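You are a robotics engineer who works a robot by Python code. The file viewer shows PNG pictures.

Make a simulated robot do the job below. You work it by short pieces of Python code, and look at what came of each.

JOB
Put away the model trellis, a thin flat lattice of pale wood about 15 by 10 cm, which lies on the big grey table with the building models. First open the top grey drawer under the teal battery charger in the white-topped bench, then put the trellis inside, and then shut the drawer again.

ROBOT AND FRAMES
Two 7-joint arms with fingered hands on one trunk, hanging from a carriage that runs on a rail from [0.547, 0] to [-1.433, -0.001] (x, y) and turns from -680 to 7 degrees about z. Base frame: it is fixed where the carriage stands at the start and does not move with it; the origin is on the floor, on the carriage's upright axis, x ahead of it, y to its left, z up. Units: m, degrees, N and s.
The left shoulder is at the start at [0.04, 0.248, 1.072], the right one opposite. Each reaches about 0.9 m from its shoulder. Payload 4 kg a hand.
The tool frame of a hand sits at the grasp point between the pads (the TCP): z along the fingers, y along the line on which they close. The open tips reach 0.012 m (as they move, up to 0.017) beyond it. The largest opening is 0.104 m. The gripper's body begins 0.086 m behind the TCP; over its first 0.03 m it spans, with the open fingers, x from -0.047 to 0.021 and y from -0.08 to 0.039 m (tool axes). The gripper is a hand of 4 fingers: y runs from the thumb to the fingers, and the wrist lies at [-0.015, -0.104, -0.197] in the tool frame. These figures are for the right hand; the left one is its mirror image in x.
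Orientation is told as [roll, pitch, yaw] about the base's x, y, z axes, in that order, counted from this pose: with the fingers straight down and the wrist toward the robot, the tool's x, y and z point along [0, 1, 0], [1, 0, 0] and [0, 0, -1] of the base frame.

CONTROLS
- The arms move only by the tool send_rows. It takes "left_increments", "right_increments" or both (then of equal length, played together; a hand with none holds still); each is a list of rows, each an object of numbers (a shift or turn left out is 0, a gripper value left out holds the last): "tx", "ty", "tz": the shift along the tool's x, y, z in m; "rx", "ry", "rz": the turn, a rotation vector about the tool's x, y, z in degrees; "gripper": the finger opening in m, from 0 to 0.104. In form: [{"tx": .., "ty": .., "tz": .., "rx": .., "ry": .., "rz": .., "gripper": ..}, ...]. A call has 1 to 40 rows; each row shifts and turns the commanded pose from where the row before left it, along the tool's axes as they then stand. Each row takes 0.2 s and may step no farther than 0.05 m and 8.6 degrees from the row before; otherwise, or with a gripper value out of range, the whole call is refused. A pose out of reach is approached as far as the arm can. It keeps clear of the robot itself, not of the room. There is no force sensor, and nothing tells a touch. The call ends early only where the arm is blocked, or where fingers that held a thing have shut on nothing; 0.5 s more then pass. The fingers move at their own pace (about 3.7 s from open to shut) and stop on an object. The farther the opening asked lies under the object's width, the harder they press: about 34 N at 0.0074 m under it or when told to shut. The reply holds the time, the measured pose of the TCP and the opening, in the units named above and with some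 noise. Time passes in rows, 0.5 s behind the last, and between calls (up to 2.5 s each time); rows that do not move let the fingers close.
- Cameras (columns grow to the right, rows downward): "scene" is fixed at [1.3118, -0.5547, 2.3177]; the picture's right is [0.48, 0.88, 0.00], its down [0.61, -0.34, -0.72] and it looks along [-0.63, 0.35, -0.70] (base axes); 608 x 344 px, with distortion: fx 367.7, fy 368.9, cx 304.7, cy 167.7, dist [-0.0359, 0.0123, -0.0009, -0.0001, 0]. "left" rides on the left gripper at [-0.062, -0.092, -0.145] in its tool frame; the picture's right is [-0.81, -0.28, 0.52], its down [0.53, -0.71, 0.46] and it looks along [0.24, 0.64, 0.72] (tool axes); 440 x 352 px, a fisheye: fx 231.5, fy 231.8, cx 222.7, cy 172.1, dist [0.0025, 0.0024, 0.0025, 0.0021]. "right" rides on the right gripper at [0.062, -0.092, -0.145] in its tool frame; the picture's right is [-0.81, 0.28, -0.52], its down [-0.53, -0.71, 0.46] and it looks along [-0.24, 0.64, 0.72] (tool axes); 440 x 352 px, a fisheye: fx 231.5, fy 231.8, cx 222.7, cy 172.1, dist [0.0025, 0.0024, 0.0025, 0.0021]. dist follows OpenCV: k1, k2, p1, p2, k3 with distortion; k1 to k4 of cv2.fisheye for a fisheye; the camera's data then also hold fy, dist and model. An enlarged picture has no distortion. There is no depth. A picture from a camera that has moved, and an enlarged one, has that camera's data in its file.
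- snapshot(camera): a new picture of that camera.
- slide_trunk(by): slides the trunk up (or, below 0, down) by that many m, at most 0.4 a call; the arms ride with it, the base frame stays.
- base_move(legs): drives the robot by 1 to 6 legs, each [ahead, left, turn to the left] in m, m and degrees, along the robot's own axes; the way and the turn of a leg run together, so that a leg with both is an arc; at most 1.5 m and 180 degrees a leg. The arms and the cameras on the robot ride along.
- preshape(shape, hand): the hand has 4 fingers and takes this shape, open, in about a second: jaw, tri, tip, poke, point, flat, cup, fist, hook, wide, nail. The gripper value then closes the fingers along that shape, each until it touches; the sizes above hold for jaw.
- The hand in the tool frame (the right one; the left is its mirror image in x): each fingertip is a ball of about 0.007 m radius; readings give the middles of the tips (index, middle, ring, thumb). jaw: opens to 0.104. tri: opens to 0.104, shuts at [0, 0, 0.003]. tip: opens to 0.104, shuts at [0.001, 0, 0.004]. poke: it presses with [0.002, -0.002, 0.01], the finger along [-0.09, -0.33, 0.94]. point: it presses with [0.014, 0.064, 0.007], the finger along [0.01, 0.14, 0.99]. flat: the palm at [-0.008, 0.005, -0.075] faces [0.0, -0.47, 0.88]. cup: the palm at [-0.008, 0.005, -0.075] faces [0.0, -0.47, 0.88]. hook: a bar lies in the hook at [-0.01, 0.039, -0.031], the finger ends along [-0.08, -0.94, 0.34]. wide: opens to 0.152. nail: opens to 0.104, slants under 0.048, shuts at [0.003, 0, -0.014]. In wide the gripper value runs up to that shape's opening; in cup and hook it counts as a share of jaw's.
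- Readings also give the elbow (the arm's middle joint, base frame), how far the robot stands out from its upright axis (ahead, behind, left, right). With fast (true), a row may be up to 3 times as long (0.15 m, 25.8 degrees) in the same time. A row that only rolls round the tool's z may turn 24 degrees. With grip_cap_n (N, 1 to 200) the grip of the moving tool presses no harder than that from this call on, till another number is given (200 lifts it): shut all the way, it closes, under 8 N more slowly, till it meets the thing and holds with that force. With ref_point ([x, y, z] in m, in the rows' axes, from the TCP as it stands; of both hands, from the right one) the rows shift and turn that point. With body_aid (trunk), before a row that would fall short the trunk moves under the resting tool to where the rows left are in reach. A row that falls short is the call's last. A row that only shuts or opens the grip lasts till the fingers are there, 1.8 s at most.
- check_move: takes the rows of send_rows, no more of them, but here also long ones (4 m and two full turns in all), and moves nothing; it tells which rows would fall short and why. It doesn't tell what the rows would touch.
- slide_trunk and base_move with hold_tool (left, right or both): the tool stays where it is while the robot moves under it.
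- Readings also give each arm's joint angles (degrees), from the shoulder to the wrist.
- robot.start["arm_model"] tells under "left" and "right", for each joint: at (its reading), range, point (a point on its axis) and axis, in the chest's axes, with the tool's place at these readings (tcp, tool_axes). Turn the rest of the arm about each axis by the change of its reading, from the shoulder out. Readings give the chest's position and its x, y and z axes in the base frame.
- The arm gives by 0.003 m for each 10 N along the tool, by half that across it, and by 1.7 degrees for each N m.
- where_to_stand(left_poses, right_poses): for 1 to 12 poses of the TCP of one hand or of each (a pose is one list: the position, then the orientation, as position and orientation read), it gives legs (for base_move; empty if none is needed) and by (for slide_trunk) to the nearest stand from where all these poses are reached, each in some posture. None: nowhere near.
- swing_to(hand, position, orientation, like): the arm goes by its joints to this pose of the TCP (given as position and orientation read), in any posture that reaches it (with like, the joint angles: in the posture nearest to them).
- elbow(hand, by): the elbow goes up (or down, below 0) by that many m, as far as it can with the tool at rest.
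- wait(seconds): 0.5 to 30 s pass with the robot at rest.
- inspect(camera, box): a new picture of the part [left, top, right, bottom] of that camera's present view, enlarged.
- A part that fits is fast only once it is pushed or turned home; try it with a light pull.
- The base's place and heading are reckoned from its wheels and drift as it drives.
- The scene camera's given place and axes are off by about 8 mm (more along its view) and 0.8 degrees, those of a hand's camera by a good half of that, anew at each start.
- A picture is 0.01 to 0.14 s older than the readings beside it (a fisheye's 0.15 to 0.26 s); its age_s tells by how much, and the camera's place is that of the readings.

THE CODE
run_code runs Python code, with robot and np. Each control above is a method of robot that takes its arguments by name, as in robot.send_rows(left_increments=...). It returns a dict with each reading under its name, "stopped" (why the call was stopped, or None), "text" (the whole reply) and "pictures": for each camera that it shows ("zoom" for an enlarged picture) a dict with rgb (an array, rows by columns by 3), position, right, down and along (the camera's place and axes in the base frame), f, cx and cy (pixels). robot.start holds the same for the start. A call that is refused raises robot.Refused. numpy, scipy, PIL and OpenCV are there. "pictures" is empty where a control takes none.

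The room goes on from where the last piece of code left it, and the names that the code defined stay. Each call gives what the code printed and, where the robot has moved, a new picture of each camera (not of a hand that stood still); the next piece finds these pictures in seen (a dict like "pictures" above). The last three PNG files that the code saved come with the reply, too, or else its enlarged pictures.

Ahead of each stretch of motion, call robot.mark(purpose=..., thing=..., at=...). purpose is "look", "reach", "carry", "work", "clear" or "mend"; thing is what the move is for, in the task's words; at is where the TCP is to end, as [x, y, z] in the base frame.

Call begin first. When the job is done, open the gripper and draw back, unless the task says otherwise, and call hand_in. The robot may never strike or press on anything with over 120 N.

Request:
begin()

```text
The code runs in /workdir/runs/start0.
time_s: 0.0
left_position: [0.4253, 0.4848, 0.984]
left_orientation: [0.1, 0.0, 0.0]
left_grip_width: 0.1037
left_shape: jaw
left_fingertips: [[-0.0054, 0.0583, 0.0031], [0.0108, 0.059, 0.0033], [0.0272, 0.0601, 0.0004], [-0.0001, -0.0587, 0.0029]]
left_joint angles: [2.0, 61.8, 35.9, 120.1, 68.9, -99.2, 11.8]
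left_elbow: [0.0695, 0.5416, 0.9352]
right_position: [0.58, 0.0839, 0.9479]
right_orientation: [-0.1, 0.0, 0.0]
right_grip_width: 0.1039
right_shape: jaw
right_fingertips: [[0.0053, 0.0576, 0.003], [-0.0111, 0.0589, 0.0045], [-0.0281, 0.0596, 0.0003], [0.0006, -0.0596, 0.0013]]
right_joint angles: [55.1, -16.1, -34.9, 84.0, -2.3, -107.9, 37.3]
right_elbow: [0.3064, -0.1442, 0.9183]
trunk travel left (down, up): [-0.194, 0.569]
robot x, y, heading: [-0.0002, -0.0001, -0.1]
stands out: [0.657, 0.094, 0.615, 0.318]
chest position: [0.0002, 0.0001, 1.0727]
chest axes: [[1.0, 0.0, 0.0], [0.0, 1.0, 0.0], [0.0, 0.0, 1.0]]
at 0 s; pictures: scene, right, left
```

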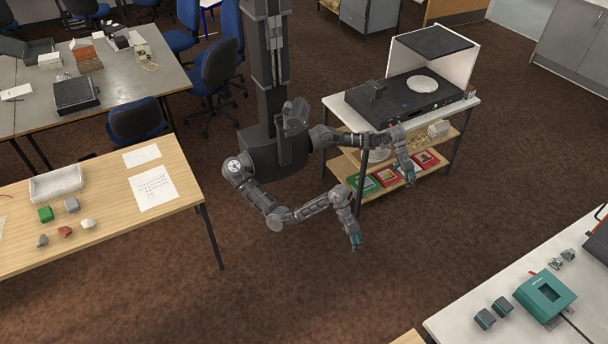

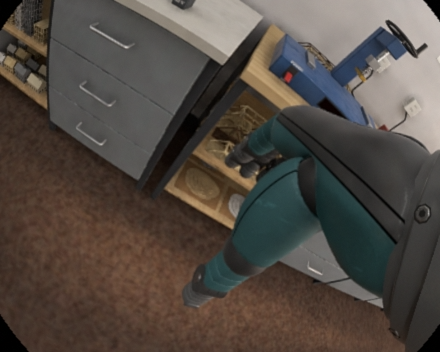

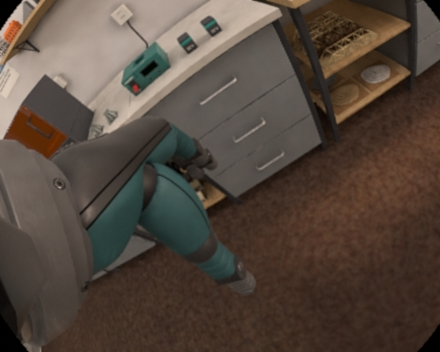

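```python
import cv2, json
from PIL import Image
s=robot.start
print(s.keys())
for k,v in s['pictures'].items():
    print(k,{a:(b if a!='rgb' else b.shape) for a,b in v.items()})
print(json.dumps(s['arm_model'],default=str))
def save(p,name,scale=1):
    im=Image.fromarray(np.asarray(p['rgb']).astype(np.uint8))
    if scale!=1: im=im.resize((int(im.width*scale),int(im.height*scale)),Image.LANCZOS)
    im.save(name)
save(s['pictures']['scene'],'a.png',2.5)
z1=robot.inspect(camera='scene',box=[0,0,200,140])
print(z1['text'])
print({a:(b if a!='rgb' else b.shape) for a,b in z1['pictures']['zoom'].items()})
save(z1['pictures']['zoom'],'b.png')
z2=robot.inspect(camera='scene',box=[110,30,190,90])
save(z2['pictures']['zoom'],'c.png')
```

```text
dict_keys(['stopped', 'text', 'time_s', 'left_position', 'left_orientation', 'left_grip_width', 'left_shape', 'left_fingertips', 'left_joint angles', 'left_elbow', 'right_position', 'right_orientation', 'right_grip_width', 'right_shape', 'right_fingertips', 'right_joint angles', 'right_elbow', 'trunk travel left (down, up)', 'robot x, y, heading', 'stands out', 'chest position', 'chest axes', 'pictures', 'arm_model'])
scene {'position': array([ 1.3118, -0.5547,  2.3177]), 'right': array([0.4836, 0.8753, 0.    ]), 'down': array([ 0.6096, -0.3368, -0.7176]), 'along': array([-0.6281,  0.3471, -0.6965]), 'f': 367.7, 'cx': 304.7, 'cy': 167.7, 'fy': 368.9, 'dist': array([-0.0359,  0.0123, -0.0009, -0.0001,  0.    ]), 'model': 'radial', 'age_s': 0.022, 'rgb': (344, 608, 3)}
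right {'position': array([0.4894, 0.1469, 1.0946]), 'right': array([ 0.2764, -0.8097,  0.5176]), 'down': array([-0.7132, -0.5338, -0.4543]), 'along': array([ 0.6442, -0.2435, -0.7251]), 'f': 231.5, 'cx': 222.7, 'cy': 172.1, 'fy': 231.8, 'dist': array([0.0025, 0.0024, 0.0025, 0.0021]), 'model': 'fisheye', 'age_s': 0.196, 'rgb': (352, 440, 3)}
left {'position': array([0.3337, 0.4212, 1.1276]), 'right': array([-0.2745, -0.8108, -0.5169]), 'down': array([-0.7134,  0.5322, -0.4558]), 'along': array([ 0.6448,  0.2437, -0.7245]), 'f': 231.5, 'cx': 222.7, 'cy': 172.1, 'fy': 231.8, 'dist': array([0.0025, 0.0024, 0.0025, 0.0021]), 'model': 'fisheye', 'age_s': 0.177, 'rgb': (352, 440, 3)}
{"left": {"at": [2.02, 61.81, 35.92, 120.09, 68.92, -99.15, 11.82], "range": [[-66.0, 170.0], [-23.0, 147.0], [-147.0, 147.0], [2.0, 144.0], [-164.0, 164.0], [-115.0, 115.0], [-172.0, 172.0]], "point": [[0.04, 0.1765, 0.0], [0.04, 0.2483, 0.0], [0.0416, 0.3341, -0.0459], [0.0697, 0.5428, -0.1364], [0.1584, 0.5478, -0.0608], [0.32, 0.4995, 0.1085], [0.3531, 0.4994, 0.0646]], "axis": [[0.0, -1.0, 0.0], [0.9994, 0.0, 0.0353], [-0.0167, -0.8814, 0.472], [0.6115, -0.3825, -0.6926], [-0.6761, 0.2022, -0.7085], [-0.1637, -0.9788, -0.1232], [-0.6018, 0.0001, 0.7987]], "slides": [false, false, false, false, false, false, false], "tcp": [0.4245, 0.4844, -0.0887], "tool_axes": [[0.0001, 1.0, -0.0001], [1.0, -0.0001, -0.0001], [-0.0001, -0.0001, -1.0]]}, "right": {"at": [55.11, -16.06, -34.94, 83.99, -2.25, -107.91, 37.25], "range": [[-66.0, 170.0], [-23.0, 147.0], [-147.0, 147.0], [2.0, 144.0], [-164.0, 164.0], [-115.0, 115.0], [-172.0, 172.0]], "point": [[0.04, -0.1765, 0.0], [0.04, -0.2483, 0.0], [0.1167, -0.2213, -0.0535], [0.3062, -0.1416, -0.1549], [0.3764, -0.0701, -0.0952], [0.4767, 0.0677, 0.0724], [0.5098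, 0.0677, 0.0285]], "axis": [[0.0, -1.0, 0.0], [-0.572, 0.0, -0.8203], [0.7883, 0.2766, -0.5497], [0.5136, -0.7878, 0.34], [0.4196, 0.5763, 0.7013], [0.4838, -0.7957, 0.3644], [0.6018, 0.0001, -0.7987]], "slides": [false, false, false, false, false, false, false], "tcp": [0.5811, 0.0827, -0.1249], "tool_axes": [[-0.0004, 1.0, -0.0001], [1.0, 0.0004, -0.0001], [-0.0001, -0.0001, -1.0]]}}
2.42 times; it has an f, cx and cy of its own
{'position': array([ 1.3118, -0.5547,  2.3177]), 'right': array([0.4836, 0.8753, 0.    ]), 'down': array([ 0.6096, -0.3368, -0.7176]), 'along': array([-0.6281,  0.3471, -0.6965]), 'f': 889.2, 'cx': 773.8, 'cy': 412.3, 'age_s': 0.022, 'rgb': (346, 608, 3)}
at 0 s; pictures: a.png, b.png, c.png
```

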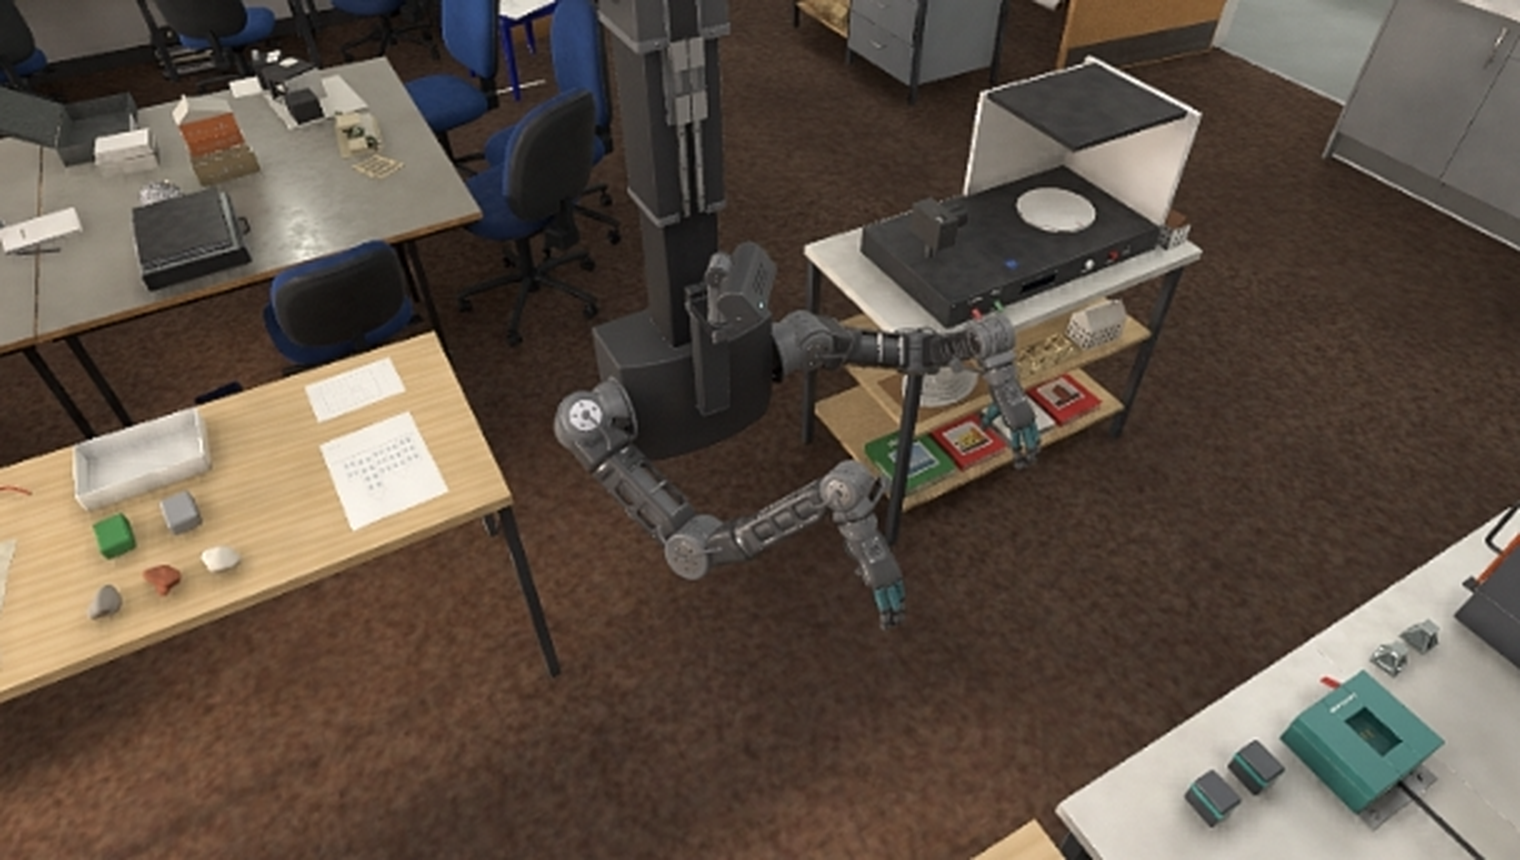

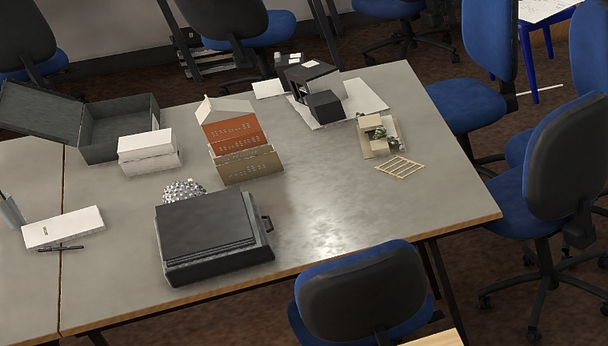

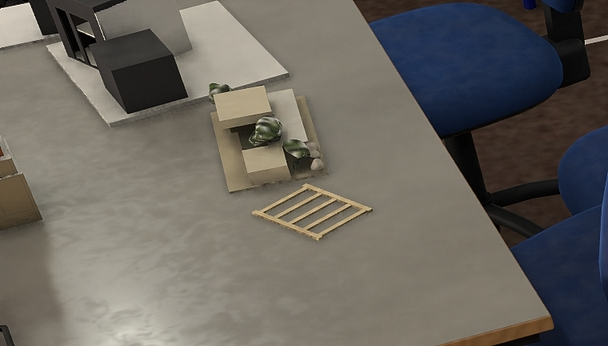

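```python
from scipy.spatial.transform import Rotation as R
def ray(p,u,v):
    f=p['f']; fy=p.get('fy',f)
    K=np.array([[f,0,p['cx']],[0,fy,p['cy']],[0,0,1.]])
    pt=np.array([[[u,v]]],float)
    if p.get('model')=='fisheye':
        xd=(u-p['cx'])/f; yd=(v-p['cy'])/fy
        td=np.hypot(xd,yd); k=p['dist']; t=td
        for _ in range(20):
            t=td/(1+k[0]*t**2+k[1]*t**4+k[2]*t**6+k[3]*t**8)
        c=np.array([np.sin(t)*xd/td,np.sin(t)*yd/td,np.cos(t)])
    elif p.get('model')=='radial':
        x,y=cv2.undistortPoints(pt,K,np.array(p['dist']))[0,0]; c=np.array([x,y,1])
    else:
        c=np.array([(u-p['cx'])/f,(v-p['cy'])/fy,1])
    d=c[0]*np.array(p['right'])+c[1]*np.array(p['down'])+c[2]*np.array(p['along'])
    return np.array(p['position']),d/np.linalg.norm(d)
def proj(p,X):
    d=np.array(X)-p['position']; c=np.array([d@p['right'],d@p['down'],d@p['along']])
    f=p['f']; fy=p.get('fy',f)
    if p.get('model')=='fisheye':
        r=np.hypot(c[0],c[1]); t=np.arctan2(r,c[2]);k=p['dist']
        td=t*(1+k[0]*t**2+k[1]*t**4+k[2]*t**6+k[3]*t**8)
        x,y=td*c[0]/r,td*c[1]/r
    else:
        x,y=c[0]/c[2],c[1]/c[2]
        if p.get('model')=='radial':
            k1,k2,p1,p2,k3=p['dist']; r2=x*x+y*y; g=1+k1*r2+k2*r2*r2+k3*r2**3
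            x,y=x*g+2*p1*x*y+p2*(r2+2*x*x), y*g+p1*(r2+2*y*y)+2*p2*x*y
    return np.array([f*x+p['cx'],fy*y+p['cy']])
def onz(p,u,v,z):
    o,d=ray(p,u,v); return o+d*(z-o[2])/d[2]
def tri(*obs):
    A=np.zeros((3,3));b=np.zeros(3);rs=[]
    for p,u,v in obs:
        o,d=ray(p,u,v); M=np.eye(3)-np.outer(d,d);A+=M;b+=M@o;rs.append((o,M))
    X=np.linalg.solve(A,b)
    return X,[round(float(np.linalg.norm(M@(X-o))),4) for o,M in rs]
np.set_printoptions(precision=4,suppress=True)
S0=s['pictures']['scene'];L0=s['pictures']['left'];R0=s['pictures']['right']
Z1=z1['pictures']['zoom'];Z2=z2['pictures']['zoom']
for z in (0.70,0.72,0.75,0.78):
    P=[onz(Z2,*q,z) for q in [(252,213),(306,185),(373,209),(320,239)]]
    print(z,np.array(P),[np.linalg.norm(P[i]-P[(i+1)%4]) for i in range(4)])
    print(' corner',onz(Z1,502,213,z),onz(Z1,406,59,z),onz(Z1,58,333,z))
zl=robot.inspect(camera='left',box=[150,10,330,200])['pictures']['zoom'];save(zl,'a.png',2)
zr=robot.inspect(camera='right',box=[30,0,250,190])['pictures']['zoom'];save(zr,'b.png',2)
Z3=robot.inspect(camera='scene',box=[131,54,171,78])['pictures']['zoom'];save(Z3,'c.png',2)
```

```text
0.7 [[-1.9723 -0.4051  0.7   ]
 [-2.0227 -0.3121  0.7   ]
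 [-1.8938 -0.2372  0.7   ]
 [-1.8398 -0.3301  0.7   ]] [np.float64(0.10576961764137573), np.float64(0.1490767879572156), np.float64(0.10745890206775852), np.float64(0.15226154567835104)]
 corner [-1.4441 -0.0865  0.7   ] [-2.8972 -0.0873  0.7   ] [-1.4293 -1.3923  0.7   ]
0.72 [[-1.9317 -0.407   0.72  ]
 [-1.9815 -0.3151  0.72  ]
 [-1.8542 -0.2411  0.72  ]
 [-1.8008 -0.3329  0.72  ]] [np.float64(0.10446196334649555), np.float64(0.14723371707933638), np.float64(0.10613036275802581), np.float64(0.1503791009027025)]
 corner [-1.41   -0.0923  0.72  ] [-2.8451 -0.093   0.72  ] [-1.3955 -1.3819  0.72  ]
0.75 [[-1.8708 -0.4098  0.75  ]
 [-1.9196 -0.3196  0.75  ]
 [-1.7947 -0.247   0.75  ]
 [-1.7424 -0.3371  0.75  ]] [np.float64(0.10250048190417545), np.float64(0.14446911076251842), np.float64(0.10413755379342624), np.float64(0.14755543373922936)]
 corner [-1.3589 -0.101   0.75  ] [-2.7671 -0.1017  0.75  ] [-1.3446 -1.3664  0.75  ]
0.78 [[-1.8099 -0.4125  0.78  ]
 [-1.8578 -0.3241  0.78  ]
 [-1.7353 -0.2529  0.78  ]
 [-1.6839 -0.3412  0.78  ]] [np.float64(0.10053900046185531), np.float64(0.1417045044457005), np.float64(0.10214474482882664), np.float64(0.1447317665757562)]
 corner [-1.3078 -0.1096  0.78  ] [-2.689  -0.1104  0.78  ] [-1.2938 -1.3508  0.78  ]
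at 0 s; pictures: a.png, b.png, c.png
```

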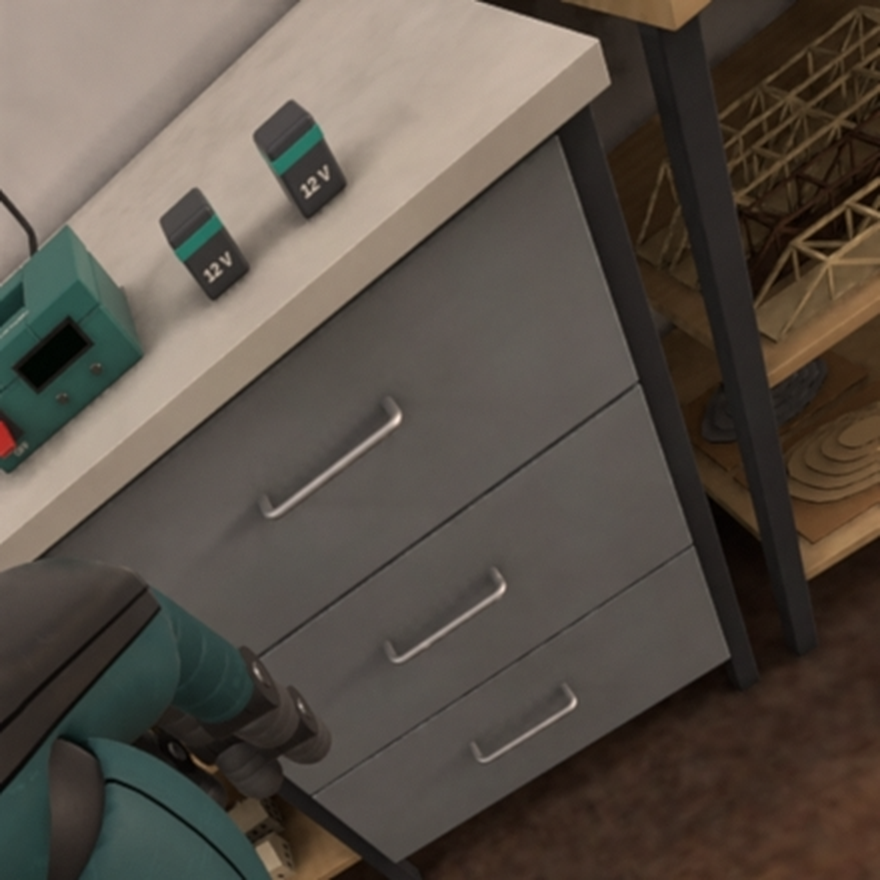

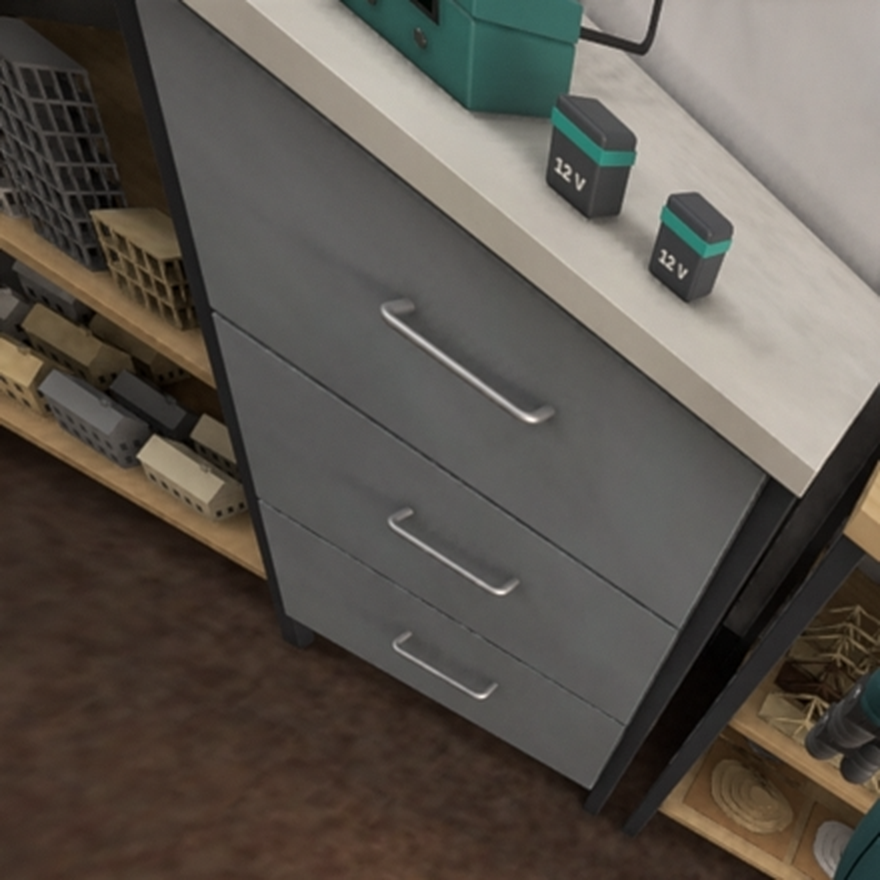

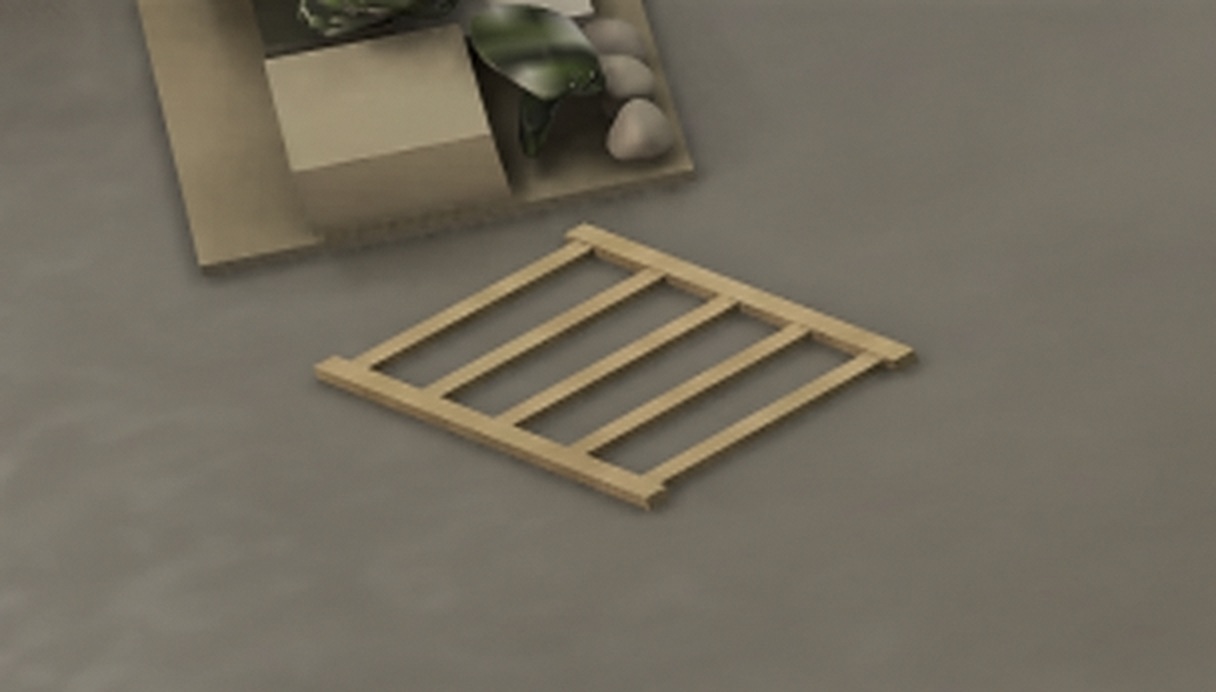

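```python
def h(u,v): return ((u+0.5)/2-0.5,(v+0.5)/2-0.5)
pairs={'hL':((270,514),(388,315)),'hR':((398,417),(532,420)),
'hLroot':((265,499),(408,305)),'hRroot':((390,402),(548,412)),
'h2L':((395,660),(393,522)),'h2R':((503,588),(502,591)),
'h3L':((481,760),(397,645)),'h3R':((574,703),(484,696)),
'topcorner':((598,38),(812,468)),'topcornerlow':((610,83),(799,497)),
'd1botR':((639,381),(678,628)),'d2botR':((693,544),(626,725)),'d3botR':((729,659),(591,791)),'d3botL':((398,862),(284,614)),'d2botL':((314,796),(258,497)),
'd1topR':((558,134),(765,476))}
for k,(a,b) in pairs.items():
    print(k,*tri((zl,*h(*a)),(zr,*h(*b))))
print('corner w scene',tri((zl,*h(598,38)),(zr,*h(812,468)),(S0,1057/2.5,805/2.5)))
for z in (0.85,0.9):
  print(onz(S0,1057/2.5,805/2.5,z),onz(S0,1510/2.5,505/2.5,z))
print('cart',[onz(S0,u/2.5,v/2.5,0.8) for u,v in [(806,247),(1200,252),(900,345)]], onz(S0,893/2.5,543/2.5,0),onz(S0,808/2.5,443/2.5,0),onz(S0,1118/2.5,432/2.5,0))
print('wood table',[onz(S0,u/2.5,v/2.5,0.74) for u,v in [(435,332),(511,495),(0,695)]],onz(S0,555/2.5,675/2.5,0))
```

```text
hL [0.9832 0.5357 0.7381] [0.0016, 0.0016]
hR [0.986  0.4012 0.7364] [0.0026, 0.0026]
hLroot [1.0044 0.5342 0.7422] [0.0034, 0.0034]
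hRroot [1.009  0.3996 0.7385] [0.0026, 0.0026]
h2L [0.9838 0.5365 0.5059] [0.0002, 0.0002]
h2R [0.9893 0.4024 0.5002] [0.0017, 0.0017]
h3L [0.9861 0.537  0.2698] [0.0015, 0.0015]
h3R [0.9916 0.4023 0.2612] [0.0007, 0.0007]
topcorner [0.9989 0.1622 0.8635] [0.004, 0.004]
topcornerlow [1.0094 0.1585 0.83  ] [0.0036, 0.0036]
d1botR [1.0237 0.1984 0.5882] [0.0014, 0.0014]
d2botR [1.027  0.1967 0.3484] [0.0008, 0.0008]
d3botR [1.0336 0.1953 0.0985] [0.0043, 0.0043]
d3botL [0.9959 0.7266 0.1584] [0.001, 0.001]
d2botL [1.0022 0.7302 0.3755] [0.002, 0.002]
d1topR [1.0261 0.1966 0.8172] [0.0029, 0.0029]
corner w scene (array([1.0014, 0.1603, 0.8617]), [0.0032, 0.0052, 0.0031])
[0.9985 0.1627 0.85  ] [0.9886 1.4436 0.85  ]
[1.0091 0.1382 0.9   ] [0.9996 1.3756 0.9   ]
cart [array([-0.6279,  0.6658,  0.8   ]), array([-0.0488,  1.6717,  0.8   ]), array([-0.1244,  0.6477,  0.8   ])] [-0.0823  0.6933  0.    ] [-0.5945  0.6851  0.    ] [-0.1024  1.687   0.    ]
wood table [array([-0.8439, -0.3876,  0.74  ]), array([-0.1708, -0.3879,  0.74  ]), array([-0.1532, -1.4108,  0.74  ])] [-0.1551 -0.4115  0.    ]
at 0 s; pictures: none, as the robot has not moved
```

```python
print('back edge',onz(zl,*h(300,0),0.862),onz(zl,*h(75,222),0.862),onz(zr,*h(879,297),0.862),onz(zr,*h(650,75),0.862))
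Z4=robot.inspect(camera='scene',box=[90,0,300,170])['pictures']['zoom'];save(Z4,'a.png',2.5)
Z5=robot.inspect(camera='scene',box=[210,90,430,260])['pictures']['zoom'];save(Z5,'b.png',2.5)
zl2=robot.inspect(camera='left',box=[185,62,250,122])['pictures']['zoom'];save(zl2,'c.png',2)
for pit in (-60,-70,-80,-90):
    print(pit,robot.where_to_stand(left_poses=[[0.985,0.468,0.737,0,pit,0],[0.65,0.468,0.737,0,pit,0]])['text'])
```

```text
back edge [1.6095 0.2281 0.862 ] [1.5798 0.5869 0.862 ] [1.6575 0.2365 0.862 ] [1.6666 0.6704 0.862 ]
-60 legs: [[0.2996, 0.0001, 0.0]]
by: -0.1
-70 legs: [[0.2996, 0.0001, 0.0]]
by: -0.1
-80 legs: [[0.3746, 0.0001, 0.0]]
by: -0.1
-90 legs: [[0.4496, 0.0002, 0.0]]
by: -0.1
at 0 s; pictures: scene, a.png, b.png, c.png
```

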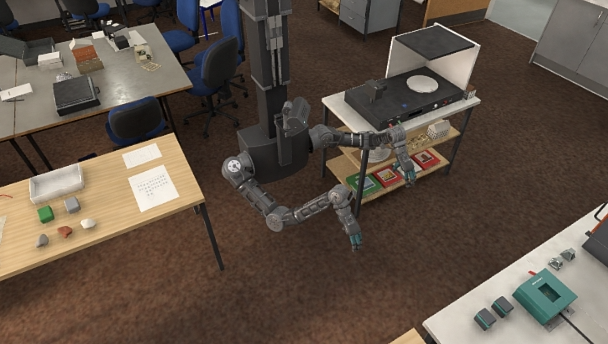

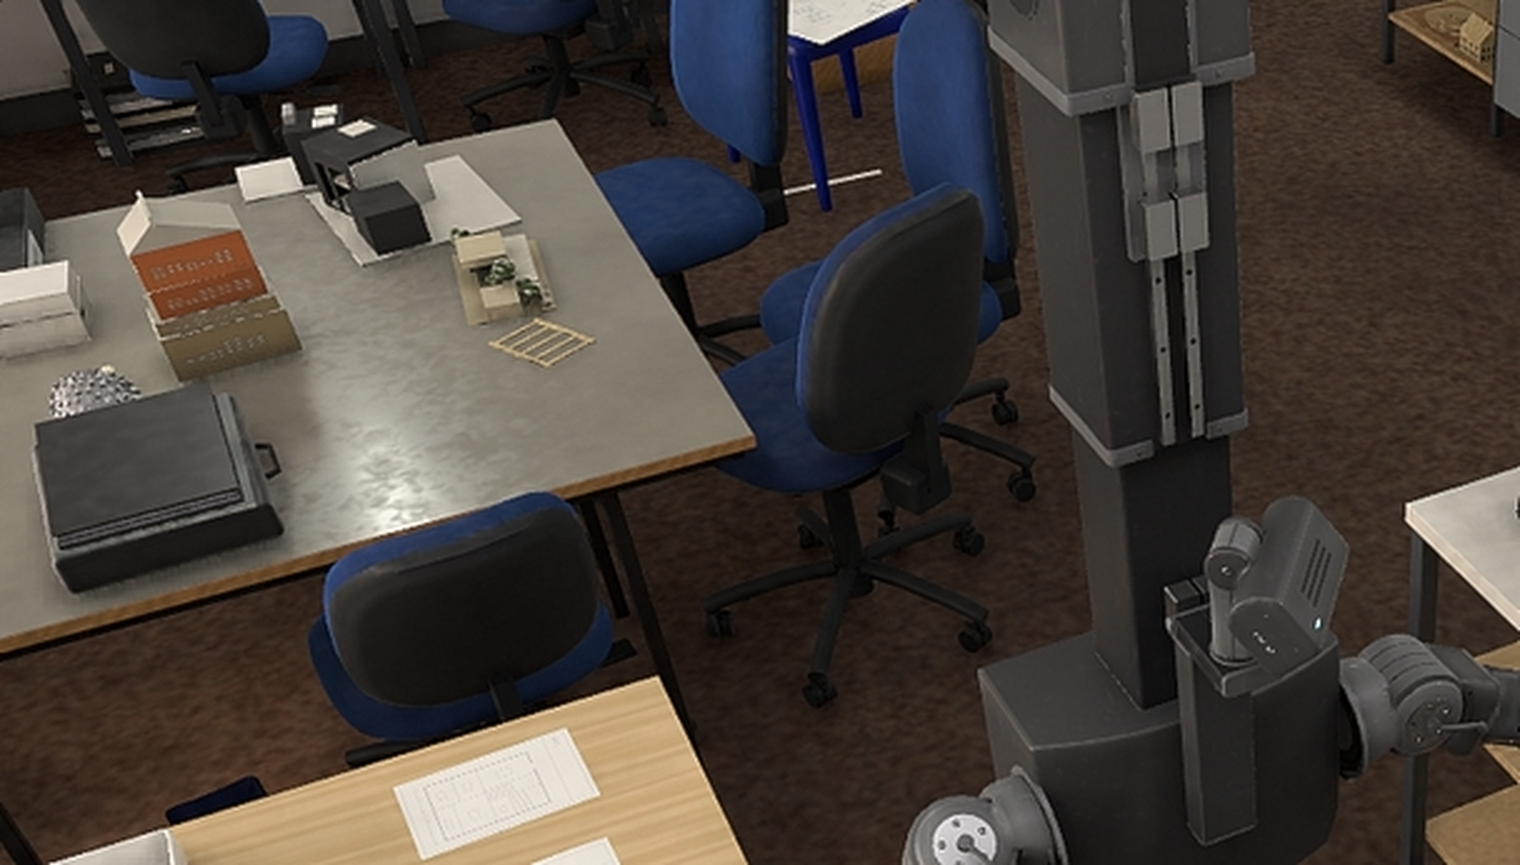

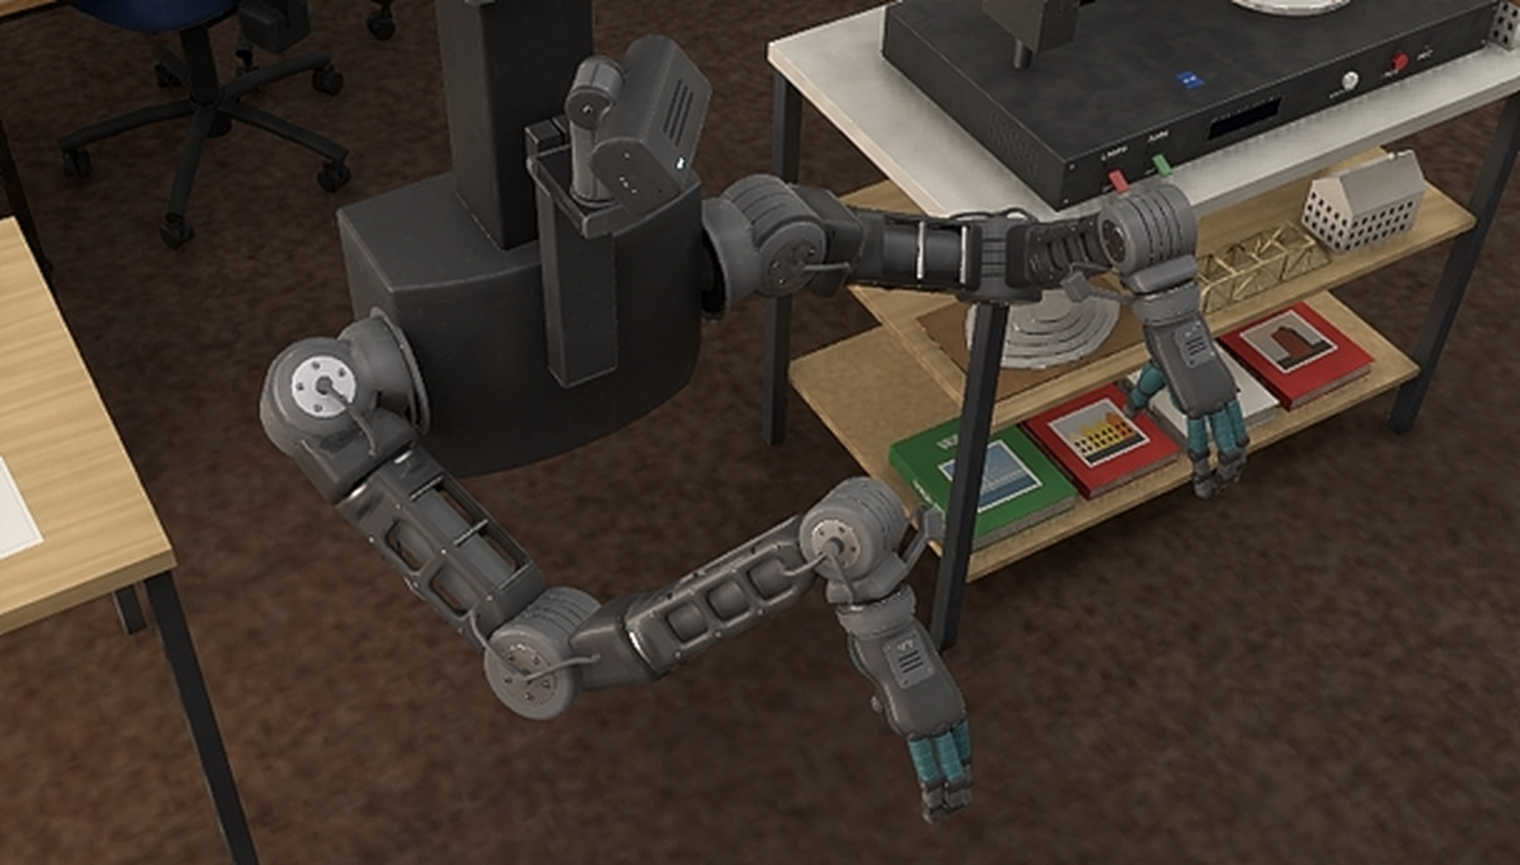

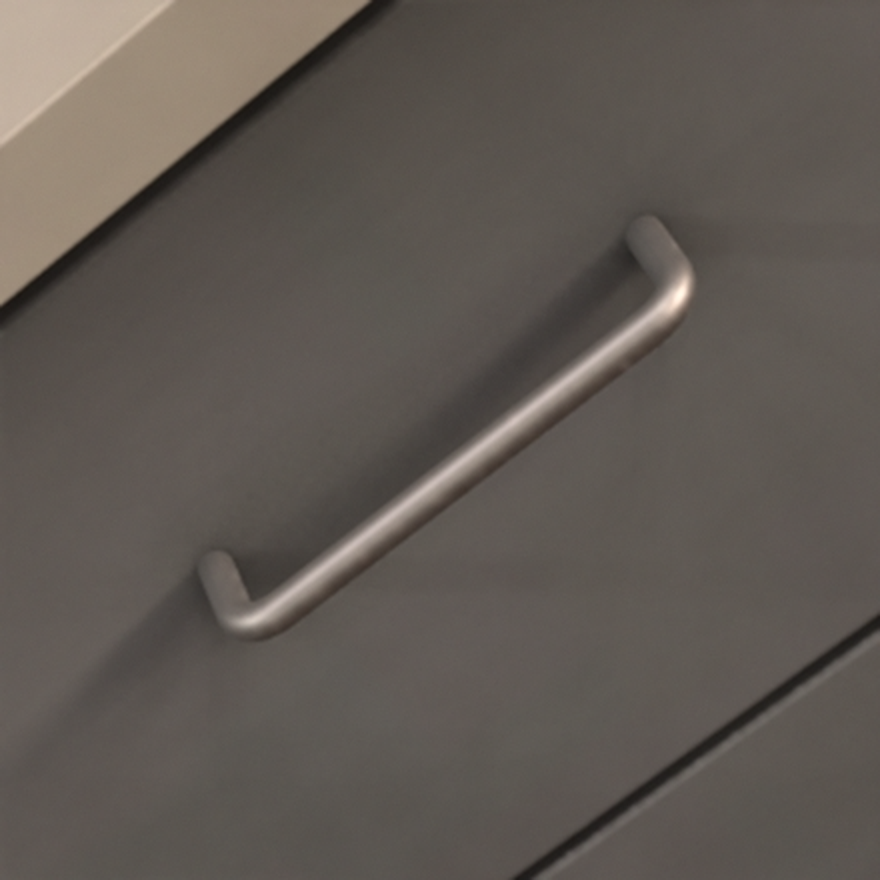

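```python
q=lambda u,v:(u/2.5,v/2.5)
W=[onz(Z4,*q(*p),0.03) for p in [(718,620),(820,690),(975,635),(968,540),(810,532)]]
print(np.array(W),np.mean(W,0))
for z in (0.9,1.0,1.1): print('chair1 top',z,onz(Z4,*q(960,190),z),onz(Z4,*q(835,260),z),' chair2',onz(Z4,*q(545,497),z),onz(Z4,*q(345,565),z))
for z in (0.4,0.45): print('chair1 bracket',onz(Z4,*q(930,480),z))
print('table leg',onz(Z4,*q(690,735),0),onz(Z5,*q(50,275),0))
for z in (0.68,0.70):print('legtop',onz(Z4,*q(610,492),z))
print('handle',[onz(zl2,*h(*p),0.737) for p in [(215,567),(245,632),(645,232),(690,292),(460,470)]])
print('bench blue', [tri((R0,*a),(L0,*b)) for a,b in [((247,66),(297,2))]])
R_ID=np.array([[0,1,0],[1,0,0],[0,0,-1.]]).T
def o2R(o): return R.from_euler('xyz',o,degrees=True).as_matrix()@R_ID
def R2o(M): return R.from_matrix(M@R_ID.T).as_euler('xyz',degrees=True)
st=dict(s)
def upd(r,show=True):
    for k,v in r.items():
        if k not in('pictures',): st[k]=v
    if show: print(r['text'])
    return r
def pose(hand): return np.array(st[hand+'_position'],float),o2R(st[hand+'_orientation'])
def rows_from(poses,p0,R0_,grips=None):
    rows=[];p,M=p0,R0_
    for i,(pn,Mn) in enumerate(poses):
        t=M.T@(pn-p); r=R.from_matrix(M.T@Mn).as_rotvec(degrees=True)
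        row=dict(tx=t[0],ty=t[1],tz=t[2],rx=r[0],ry=r[1],rz=r[2]); row={k:float(v) for k,v in row.items()}
        if grips is not None and grips[i] is not None: row['gripper']=float(grips[i])
        rows.append(row);p,M=pn,Mn
    return rows
def seg(p0,M0,p1,M1,step=0.035,astep=6,via=None,ease=True):
    p0=np.array(p0,float);p1=np.array(p1,float)
    rv=R.from_matrix(M1@M0.T).as_rotvec()
    C=[p0]+[np.array(v,float) for v in (via or [])]+[p1]
    def bez(t):
        P=list(C)
        while len(P)>1: P=[(1-t)*a+t*b for a,b in zip(P[:-1],P[1:])]
        return P[0]
    ts=np.linspace(0,1,200);B=np.array([bez(t) for t in ts]);L=np.r_[0,np.cumsum(np.linalg.norm(np.diff(B,axis=0),axis=1))]
    k=1.3 if ease else 1
    n=max(1,int(np.ceil(k*max(L[-1]/step,np.degrees(np.linalg.norm(rv))/astep))))
    out=[]
    for i in range(1,n+1):
        u=i/n
        if ease: u=0.5*u+0.5*(0.5-0.5*np.cos(np.pi*u))
        t=np.interp(u*L[-1],L,ts) if L[-1]>1e-9 else u
        out.append((bez(t),R.from_rotvec(rv*u).as_matrix()@M0))
    return out
def plan(hand,p1,o1=None,grip=None,**kw):
    p0,M0=pose(hand); M1=M0 if o1 is None else (o2R(o1) if np.ndim(o1)==1 else o1)
    ps=seg(p0,M0,p1,M1,**kw)
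    return rows_from(ps,p0,M0,[grip]+[None]*(len(ps)-1))
```

```text
[[-1.9392 -0.1608  0.03  ]
 [-1.6198 -0.0493  0.03  ]
 [-1.6383  0.2803  0.03  ]
 [-1.9595  0.3896  0.03  ]
 [-2.1533  0.1012  0.03  ]] [-1.862   0.1122  0.03  ]
chair1 top 0.9 [-1.7225  0.4054  0.9   ] [-1.5749  0.1306  0.9   ]  chair2 [-1.0932 -0.4409  0.9   ] [-1.0571 -0.7058  0.9   ]
chair1 top 1.0 [-1.5085  0.3377  1.    ] [-1.3713  0.0822  1.    ]  chair2 [-0.9236 -0.4489  1.    ] [-0.89   -0.6951  1.    ]
chair1 top 1.1 [-1.2945  0.2699  1.1   ] [-1.1677  0.0339  1.1   ]  chair2 [-0.7539 -0.4569  1.1   ] [-0.7229 -0.6844  1.1   ]
chair1 bracket [-1.6496  0.2458  0.4   ]
chair1 bracket [-1.5724  0.2249  0.45  ]
table leg [-1.6468 -0.3049  0.    ] [-1.6483 -0.2975  0.    ]
legtop [-1.4309 -0.3294  0.68  ]
legtop [-1.3974 -0.3322  0.7   ]
handle [array([1.0096, 0.5366, 0.737 ]), array([0.9761, 0.5358, 0.737 ]), array([1.0097, 0.4004, 0.737 ]), array([0.9753, 0.4   , 0.737 ]), array([0.9749, 0.4689, 0.737 ])]
bench blue [(array([0.9678, 0.1131, 0.8742]), [0.0136, 0.0136])]
at 0 s; pictures: none, as the robot has not moved
```

```python
def Rz(a): return R.from_euler('z',a,degrees=True).as_matrix()
def virt(p,M,bx,hd,dz):
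    return Rz(-hd)@(np.array(p)-[bx,0,dz]),Rz(-hd)@M
p0,M0=pose('left')
for bx,hd,dz in [(0.28,-15,0),(0.32,-15,0),(0.28,-25,0),(0.25,-20,-0.08),(0.30,0,0)]:
    M=o2R([0,-75,0])
    ps=[virt(p,M,bx,hd,dz) for p in ([0.88,0.468,0.765],[0.99,0.468,0.737],[0.8,0.468,0.737],[0.62,0.468,0.737])]
    print(bx,hd,dz,robot.check_move(left_increments=rows_from(ps,p0,M0))['text'])
AM=s['arm_model']
def fk(hand,qs):
    m=AM[hand];T=np.eye(4);pts=[]
    for qi,a,pt,ax in zip(qs,m['at'],m['point'],m['axis']):
        pt=np.array(pt);pts.append((T@np.r_[pt,1])[:3])
        Rm=R.from_rotvec(np.array(ax)/np.linalg.norm(ax)*np.radians(qi-a)).as_matrix()
        A=np.eye(4);A[:3,:3]=Rm;A[:3,3]=pt-Rm@pt;T=T@A
    return (T@np.r_[m['tcp'],1])[:3],T[:3,:3]@np.array(m['tool_axes']).T,np.array(pts)
from scipy.optimize import least_squares
def ik(hand,p,M,q0):
    lo,hi=np.array(AM[hand]['range']).T
    def f(q):
        a,B,_=fk(hand,q);return np.r_[(a-p)*100,R.from_matrix(B@M.T).as_rotvec()*30,(q-q0)*0.003]
    r=least_squares(f,np.clip(q0,lo+1.1,hi-1.1),bounds=(lo+1,hi-1));return r.x,np.linalg.norm(r.fun[:6])
for bx,hd,dz in [(0.28,-15,0),(0.25,-20,-0.08)]:
    qq=np.array(st['left_joint angles']);pp,MM=p0,M0
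    for p in ([0.88,0.468,0.765],[0.99,0.468,0.737],[0.8,0.468,0.737],[0.62,0.468,0.737]):
        a,B=virt(p,o2R([0,-75,0]),bx,hd,dz)
        for x,Y in seg(pp,MM,a,B,step=0.08,astep=15): qq,e=ik('left',x-[0,0,1.0727],Y,qq)
        pp,MM=a,B
        print(qq.round(),round(e,2),Rz(hd)@fk('left',qq)[2][3]+[bx,0,1.0727+dz])
```

```text
0.28 -15 0 every row is in reach
left fingertips at the last pose, as now bent (base frame): [[0.225, 0.538, 0.792], [0.222, 0.555, 0.792], [0.214, 0.57, 0.794], [0.194, 0.536, 0.679]]
0.32 -15 0 every row is in reach
left fingertips at the last pose, as now bent (base frame): [[0.187, 0.528, 0.792], [0.183, 0.545, 0.792], [0.176, 0.56, 0.794], [0.155, 0.525, 0.679]]
0.28 -25 0 every row is in reach
left fingertips at the last pose, as now bent (base frame): [[0.128, 0.569, 0.792], [0.122, 0.585, 0.792], [0.112, 0.599, 0.794], [0.097, 0.561, 0.679]]
0.25 -20 -0.08 every row is in reach
left fingertips at the last pose, as now bent (base frame): [[0.206, 0.566, 0.872], [0.201, 0.583, 0.872], [0.192, 0.597, 0.874], [0.174, 0.561, 0.759]]
0.3 0 0 every row is in reach
left fingertips at the last pose, as now bent (base frame): [[0.337, 0.461, 0.792], [0.338, 0.478, 0.793], [0.335, 0.495, 0.794], [0.306, 0.467, 0.679]]
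[   6.   -4.   64.   90.  112.  -53. -109.] 0.0 [0.4278 0.2218 0.75  ]
[  20.    6.   62.   65.  112.  -53. -123.] 0.0 [0.5185 0.2553 0.7774]
[  -1.  -10.   69.   95.  117.  -60. -110.] 0.0 [0.3791 0.2012 0.748 ]
[ -16.  -22.   81.  105.  129.  -73. -107.] 0.0 [0.2809 0.1624 0.7705]
[  5.  -0.  66. 100. 104. -45. -94.] 0.0 [0.4199 0.2306 0.6704]
[  19.    8.   62.   77.  105.  -45. -108.] 0.0 [0.5084 0.2492 0.6979]
[ -1.  -8.  72. 106. 110. -52. -97.] 0.0 [0.3681 0.2034 0.6672]
[-19. -22.  84. 117. 129. -64. -98.] 0.0 [0.2488 0.1655 0.6961]
at 0 s; pictures: scene
```

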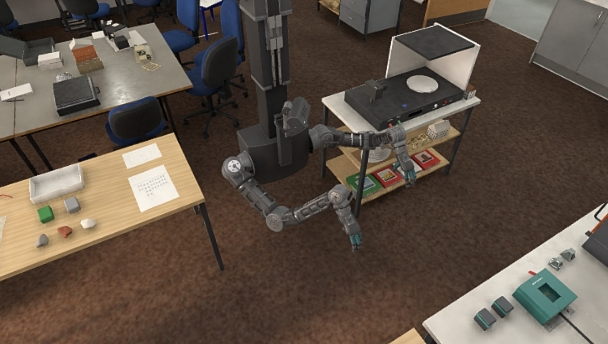

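```python
robot.mark(purpose='reach',thing='handle of the top grey drawer',at=[0.985,0.468,0.737])
upd(robot.base_move(legs=[[0.28,0,-15]]))
if st['stopped'] is None and abs(st['robot x, y, heading'][0]-0.28)<0.03:
    rows=plan('left',[0.88,0.474,0.76],[0,-75,0],grip=0.05,step=0.04,astep=7)
    c=robot.check_move(left_increments=rows);print(c['text'])
    if 'every row' in c['text']:
        upd(robot.send_rows(left_increments=rows))
```

```text
time_s: 2.5
left_position: [0.8124, 0.3583, 0.9832]
left_orientation: [-0.1, -0.1, -14.9]
left_grip_width: 0.1037
left_shape: jaw
left_fingertips: [[-0.0054, 0.0583, 0.0031], [0.0108, 0.059, 0.0033], [0.0272, 0.0601, 0.0004], [-0.0001, -0.0587, 0.0029]]
left_joint angles: [2.0, 61.8, 35.9, 120.1, 68.9, -99.2, 11.8]
left_elbow: [0.4812, 0.5083, 0.9343]
right_position: [0.8588, -0.0711, 0.9479]
right_orientation: [0.0, 0.0, -14.9]
right_grip_width: 0.1039
right_shape: jaw
right_fingertips: [[0.0053, 0.0576, 0.003], [-0.0111, 0.0589, 0.0045], [-0.0281, 0.0596, 0.0003], [0.0006, -0.0596, 0.0013]]
right_joint angles: [55.1, -16.1, -34.9, 84.0, -2.3, -107.9, 37.3]
right_elbow: [0.5367, -0.2172, 0.918]
trunk travel left (down, up): [-0.194, 0.569]
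robot x, y, heading: [0.2798, -0.0003, -15.0]
stands out: [0.657, 0.094, 0.615, 0.318]
chest position: [0.2768, -0.0002, 1.0716]
chest axes: [[0.9662, -0.258, -0.0002], [0.258, 0.9662, -0.0001], [0.0003, 0.0001, 1.0]]
every row is in reach
left fingertips at the last pose, as now bent (base frame): [[0.898, 0.468, 0.815], [0.899, 0.485, 0.816], [0.895, 0.502, 0.818], [0.866, 0.474, 0.703]]
time_s: 6.0
left_position: [0.8794, 0.4744, 0.7615]
left_orientation: [-0.1, -74.8, -0.1]
left_grip_width: 0.0492
left_shape: jaw
left_fingertips: [[-0.0055, 0.032, 0.0044], [0.0111, 0.0325, 0.0037], [0.0271, 0.0331, 0.0008], [0.0001, -0.0315, 0.003]]
left_joint angles: [0.6, 0.1, 58.0, 88.7, 120.6, -47.9, -112.6]
left_elbow: [0.4073, 0.2499, 0.747]
right_position: [0.8595, -0.0699, 0.9473]
right_orientation: [0.0, 0.0, -14.9]
right_grip_width: 0.1039
right_shape: jaw
right_fingertips: [[0.0053, 0.0576, 0.003], [-0.0111, 0.0589, 0.0045], [-0.0281, 0.0596, 0.0003], [0.0006, -0.0596, 0.0013]]
right_joint angles: [55.1, -16.1, -34.9, 84.0, -2.3, -107.9, 37.3]
right_elbow: [0.5355, -0.2153, 0.9181]
left joints allow a turn about the tool's z of: [310.0, -110.0]
trunk travel left (down, up): [-0.194, 0.569]
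robot x, y, heading: [0.28, -0.0003, -15.1]
stands out: [0.657, 0.094, 0.651, 0.318]
chest position: [0.2771, -0.0005, 1.0717]
chest axes: [[0.9661, -0.258, -0.0001], [0.258, 0.9661, 0.0002], [0.0, -0.0002, 1.0]]
at 6 s; pictures: scene, right, left
```

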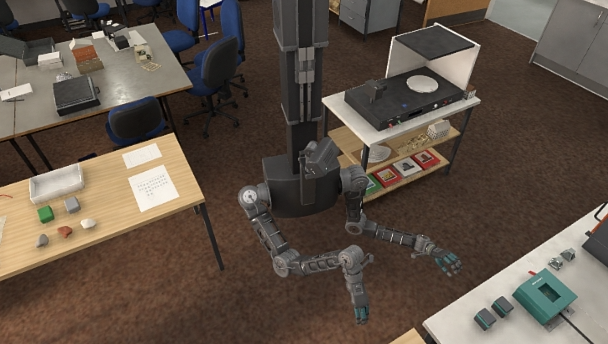

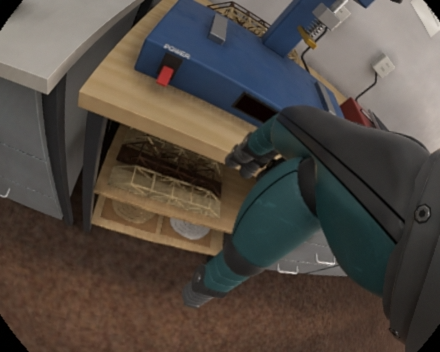

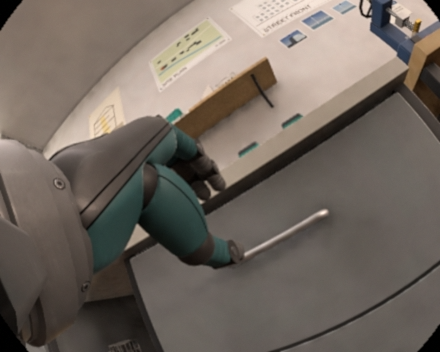

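```python
L1=seen['left'];R1=seen['right'];S1=seen['scene']
zl3=robot.inspect(camera='left',box=[215,170,345,290])['pictures']['zoom'];save(zl3,'a.png',2)
print(zl3['position'])
for X in ([0.98,0.40,0.737],[1.012,0.40,0.737],[0.98,0.468,0.737],[0.98,0.535,0.737]): print(proj(zl3,X)*2)
save(L1,'b.png',2)
```

```text
[0.7159 0.4124 0.71  ]
[651.2258 253.8866]
[654.0627 271.3951]
[332.831 423.515]
[ 57.0329 570.4496]
at 6 s; pictures: a.png, b.png
```

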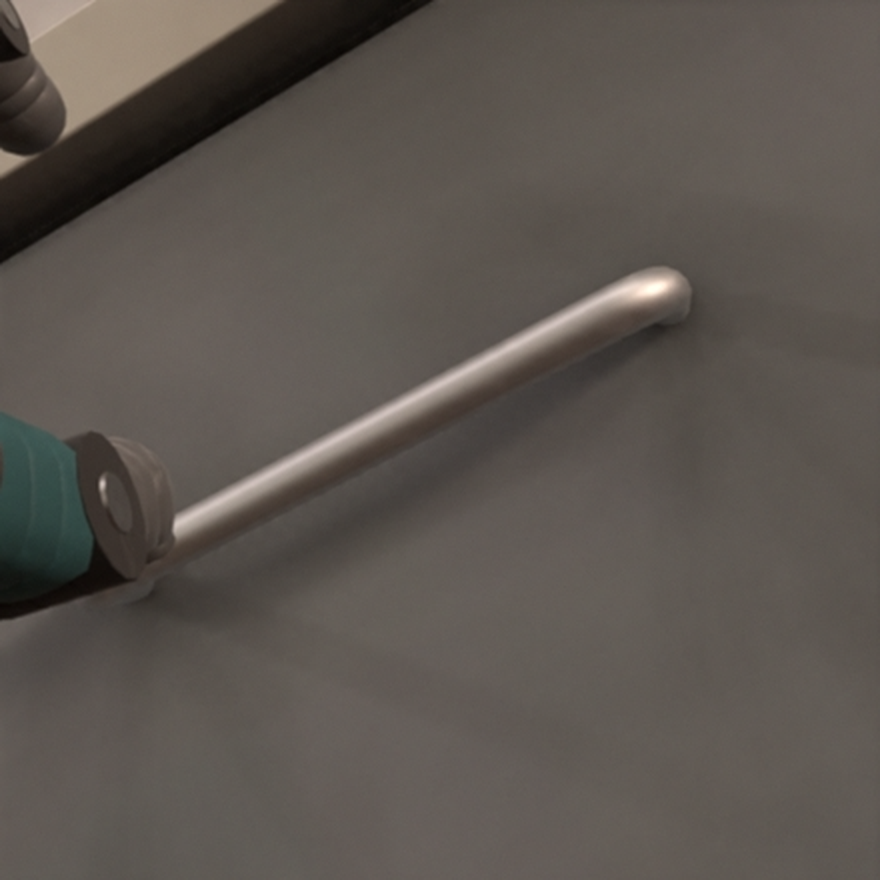

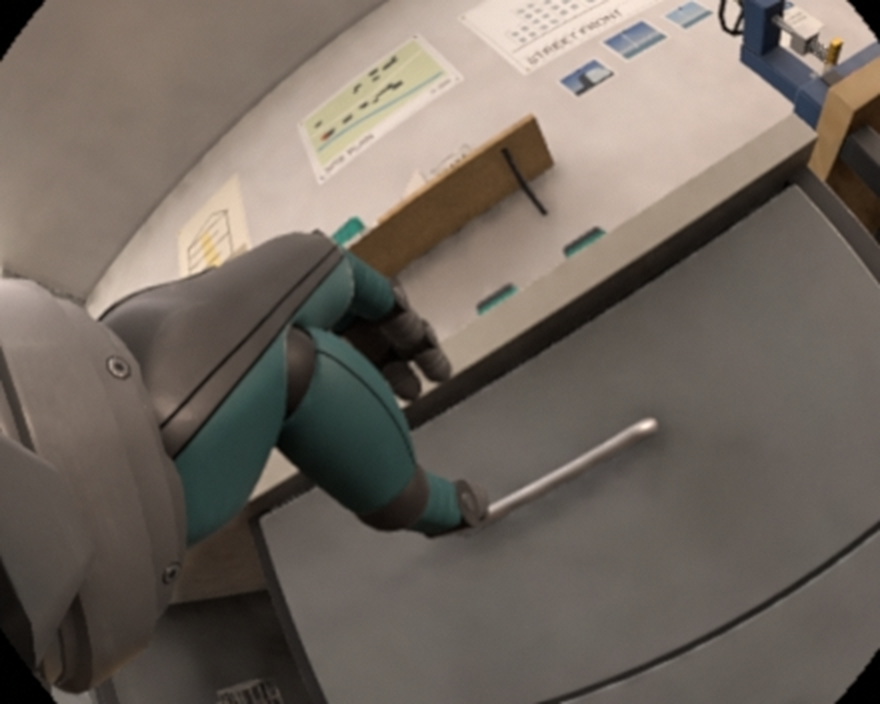

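```python
print('corner',tri((zl2,*h(688,293)),(zl3,*h(662,283))))
print('root',tri((zl2,*h(645,232)),(zl3,*h(668,302))))
def plane(p,a,b):
    o,d1=ray(p,*a);_,d2=ray(p,*b);n=np.cross(d1,d2);n/=np.linalg.norm(n);return n,n@o
n1,c1=plane(zl3,h(200,532),h(600,318))
for pt in [(290,600),(460,472),(630,342)]:
    o,d=ray(zl2,*h(*pt));print(o+d*(c1-n1@o)/(n1@d))
print('topcorner',tri((zl,*h(598,38)),(L1,*h(796,113))),tri((zl,*h(610,83)),(L1,*h(817,134))))
def onx(p,u,v,x):
    o,d=ray(p,u,v); return o+d*(x-o[0])/d[0]
print('front top',onx(L1,*h(793,185),1.025),onx(L1,*h(259,519),1.025))
# camera check on own fingertips
p,M=pose('left')
for t in st['left_fingertips']: print(proj(L1,p+M@np.array(t))*2+0.5)
```

```text
corner (array([0.9836, 0.4007, 0.7321]), [0.0005, 0.0005])
root (array([1.0198, 0.4005, 0.7312]), [0.0004, 0.0004])
[0.9849 0.5233 0.731 ]
[0.9835 0.4698 0.7313]
[0.9828 0.4181 0.7316]
topcorner (array([1.0079, 0.1591, 0.8564]), [0.0014, 0.0014]) (array([1.0042, 0.1621, 0.8301]), [0.0028, 0.0028])
front top [1.025  0.204  0.8166] [1.025  0.74   0.8183]
[438.2616 365.6187]
[407.1999 383.4941]
[375.714  397.7533]
[470.3204 501.5637]
at 6 s; pictures: none, as the robot has not moved
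```

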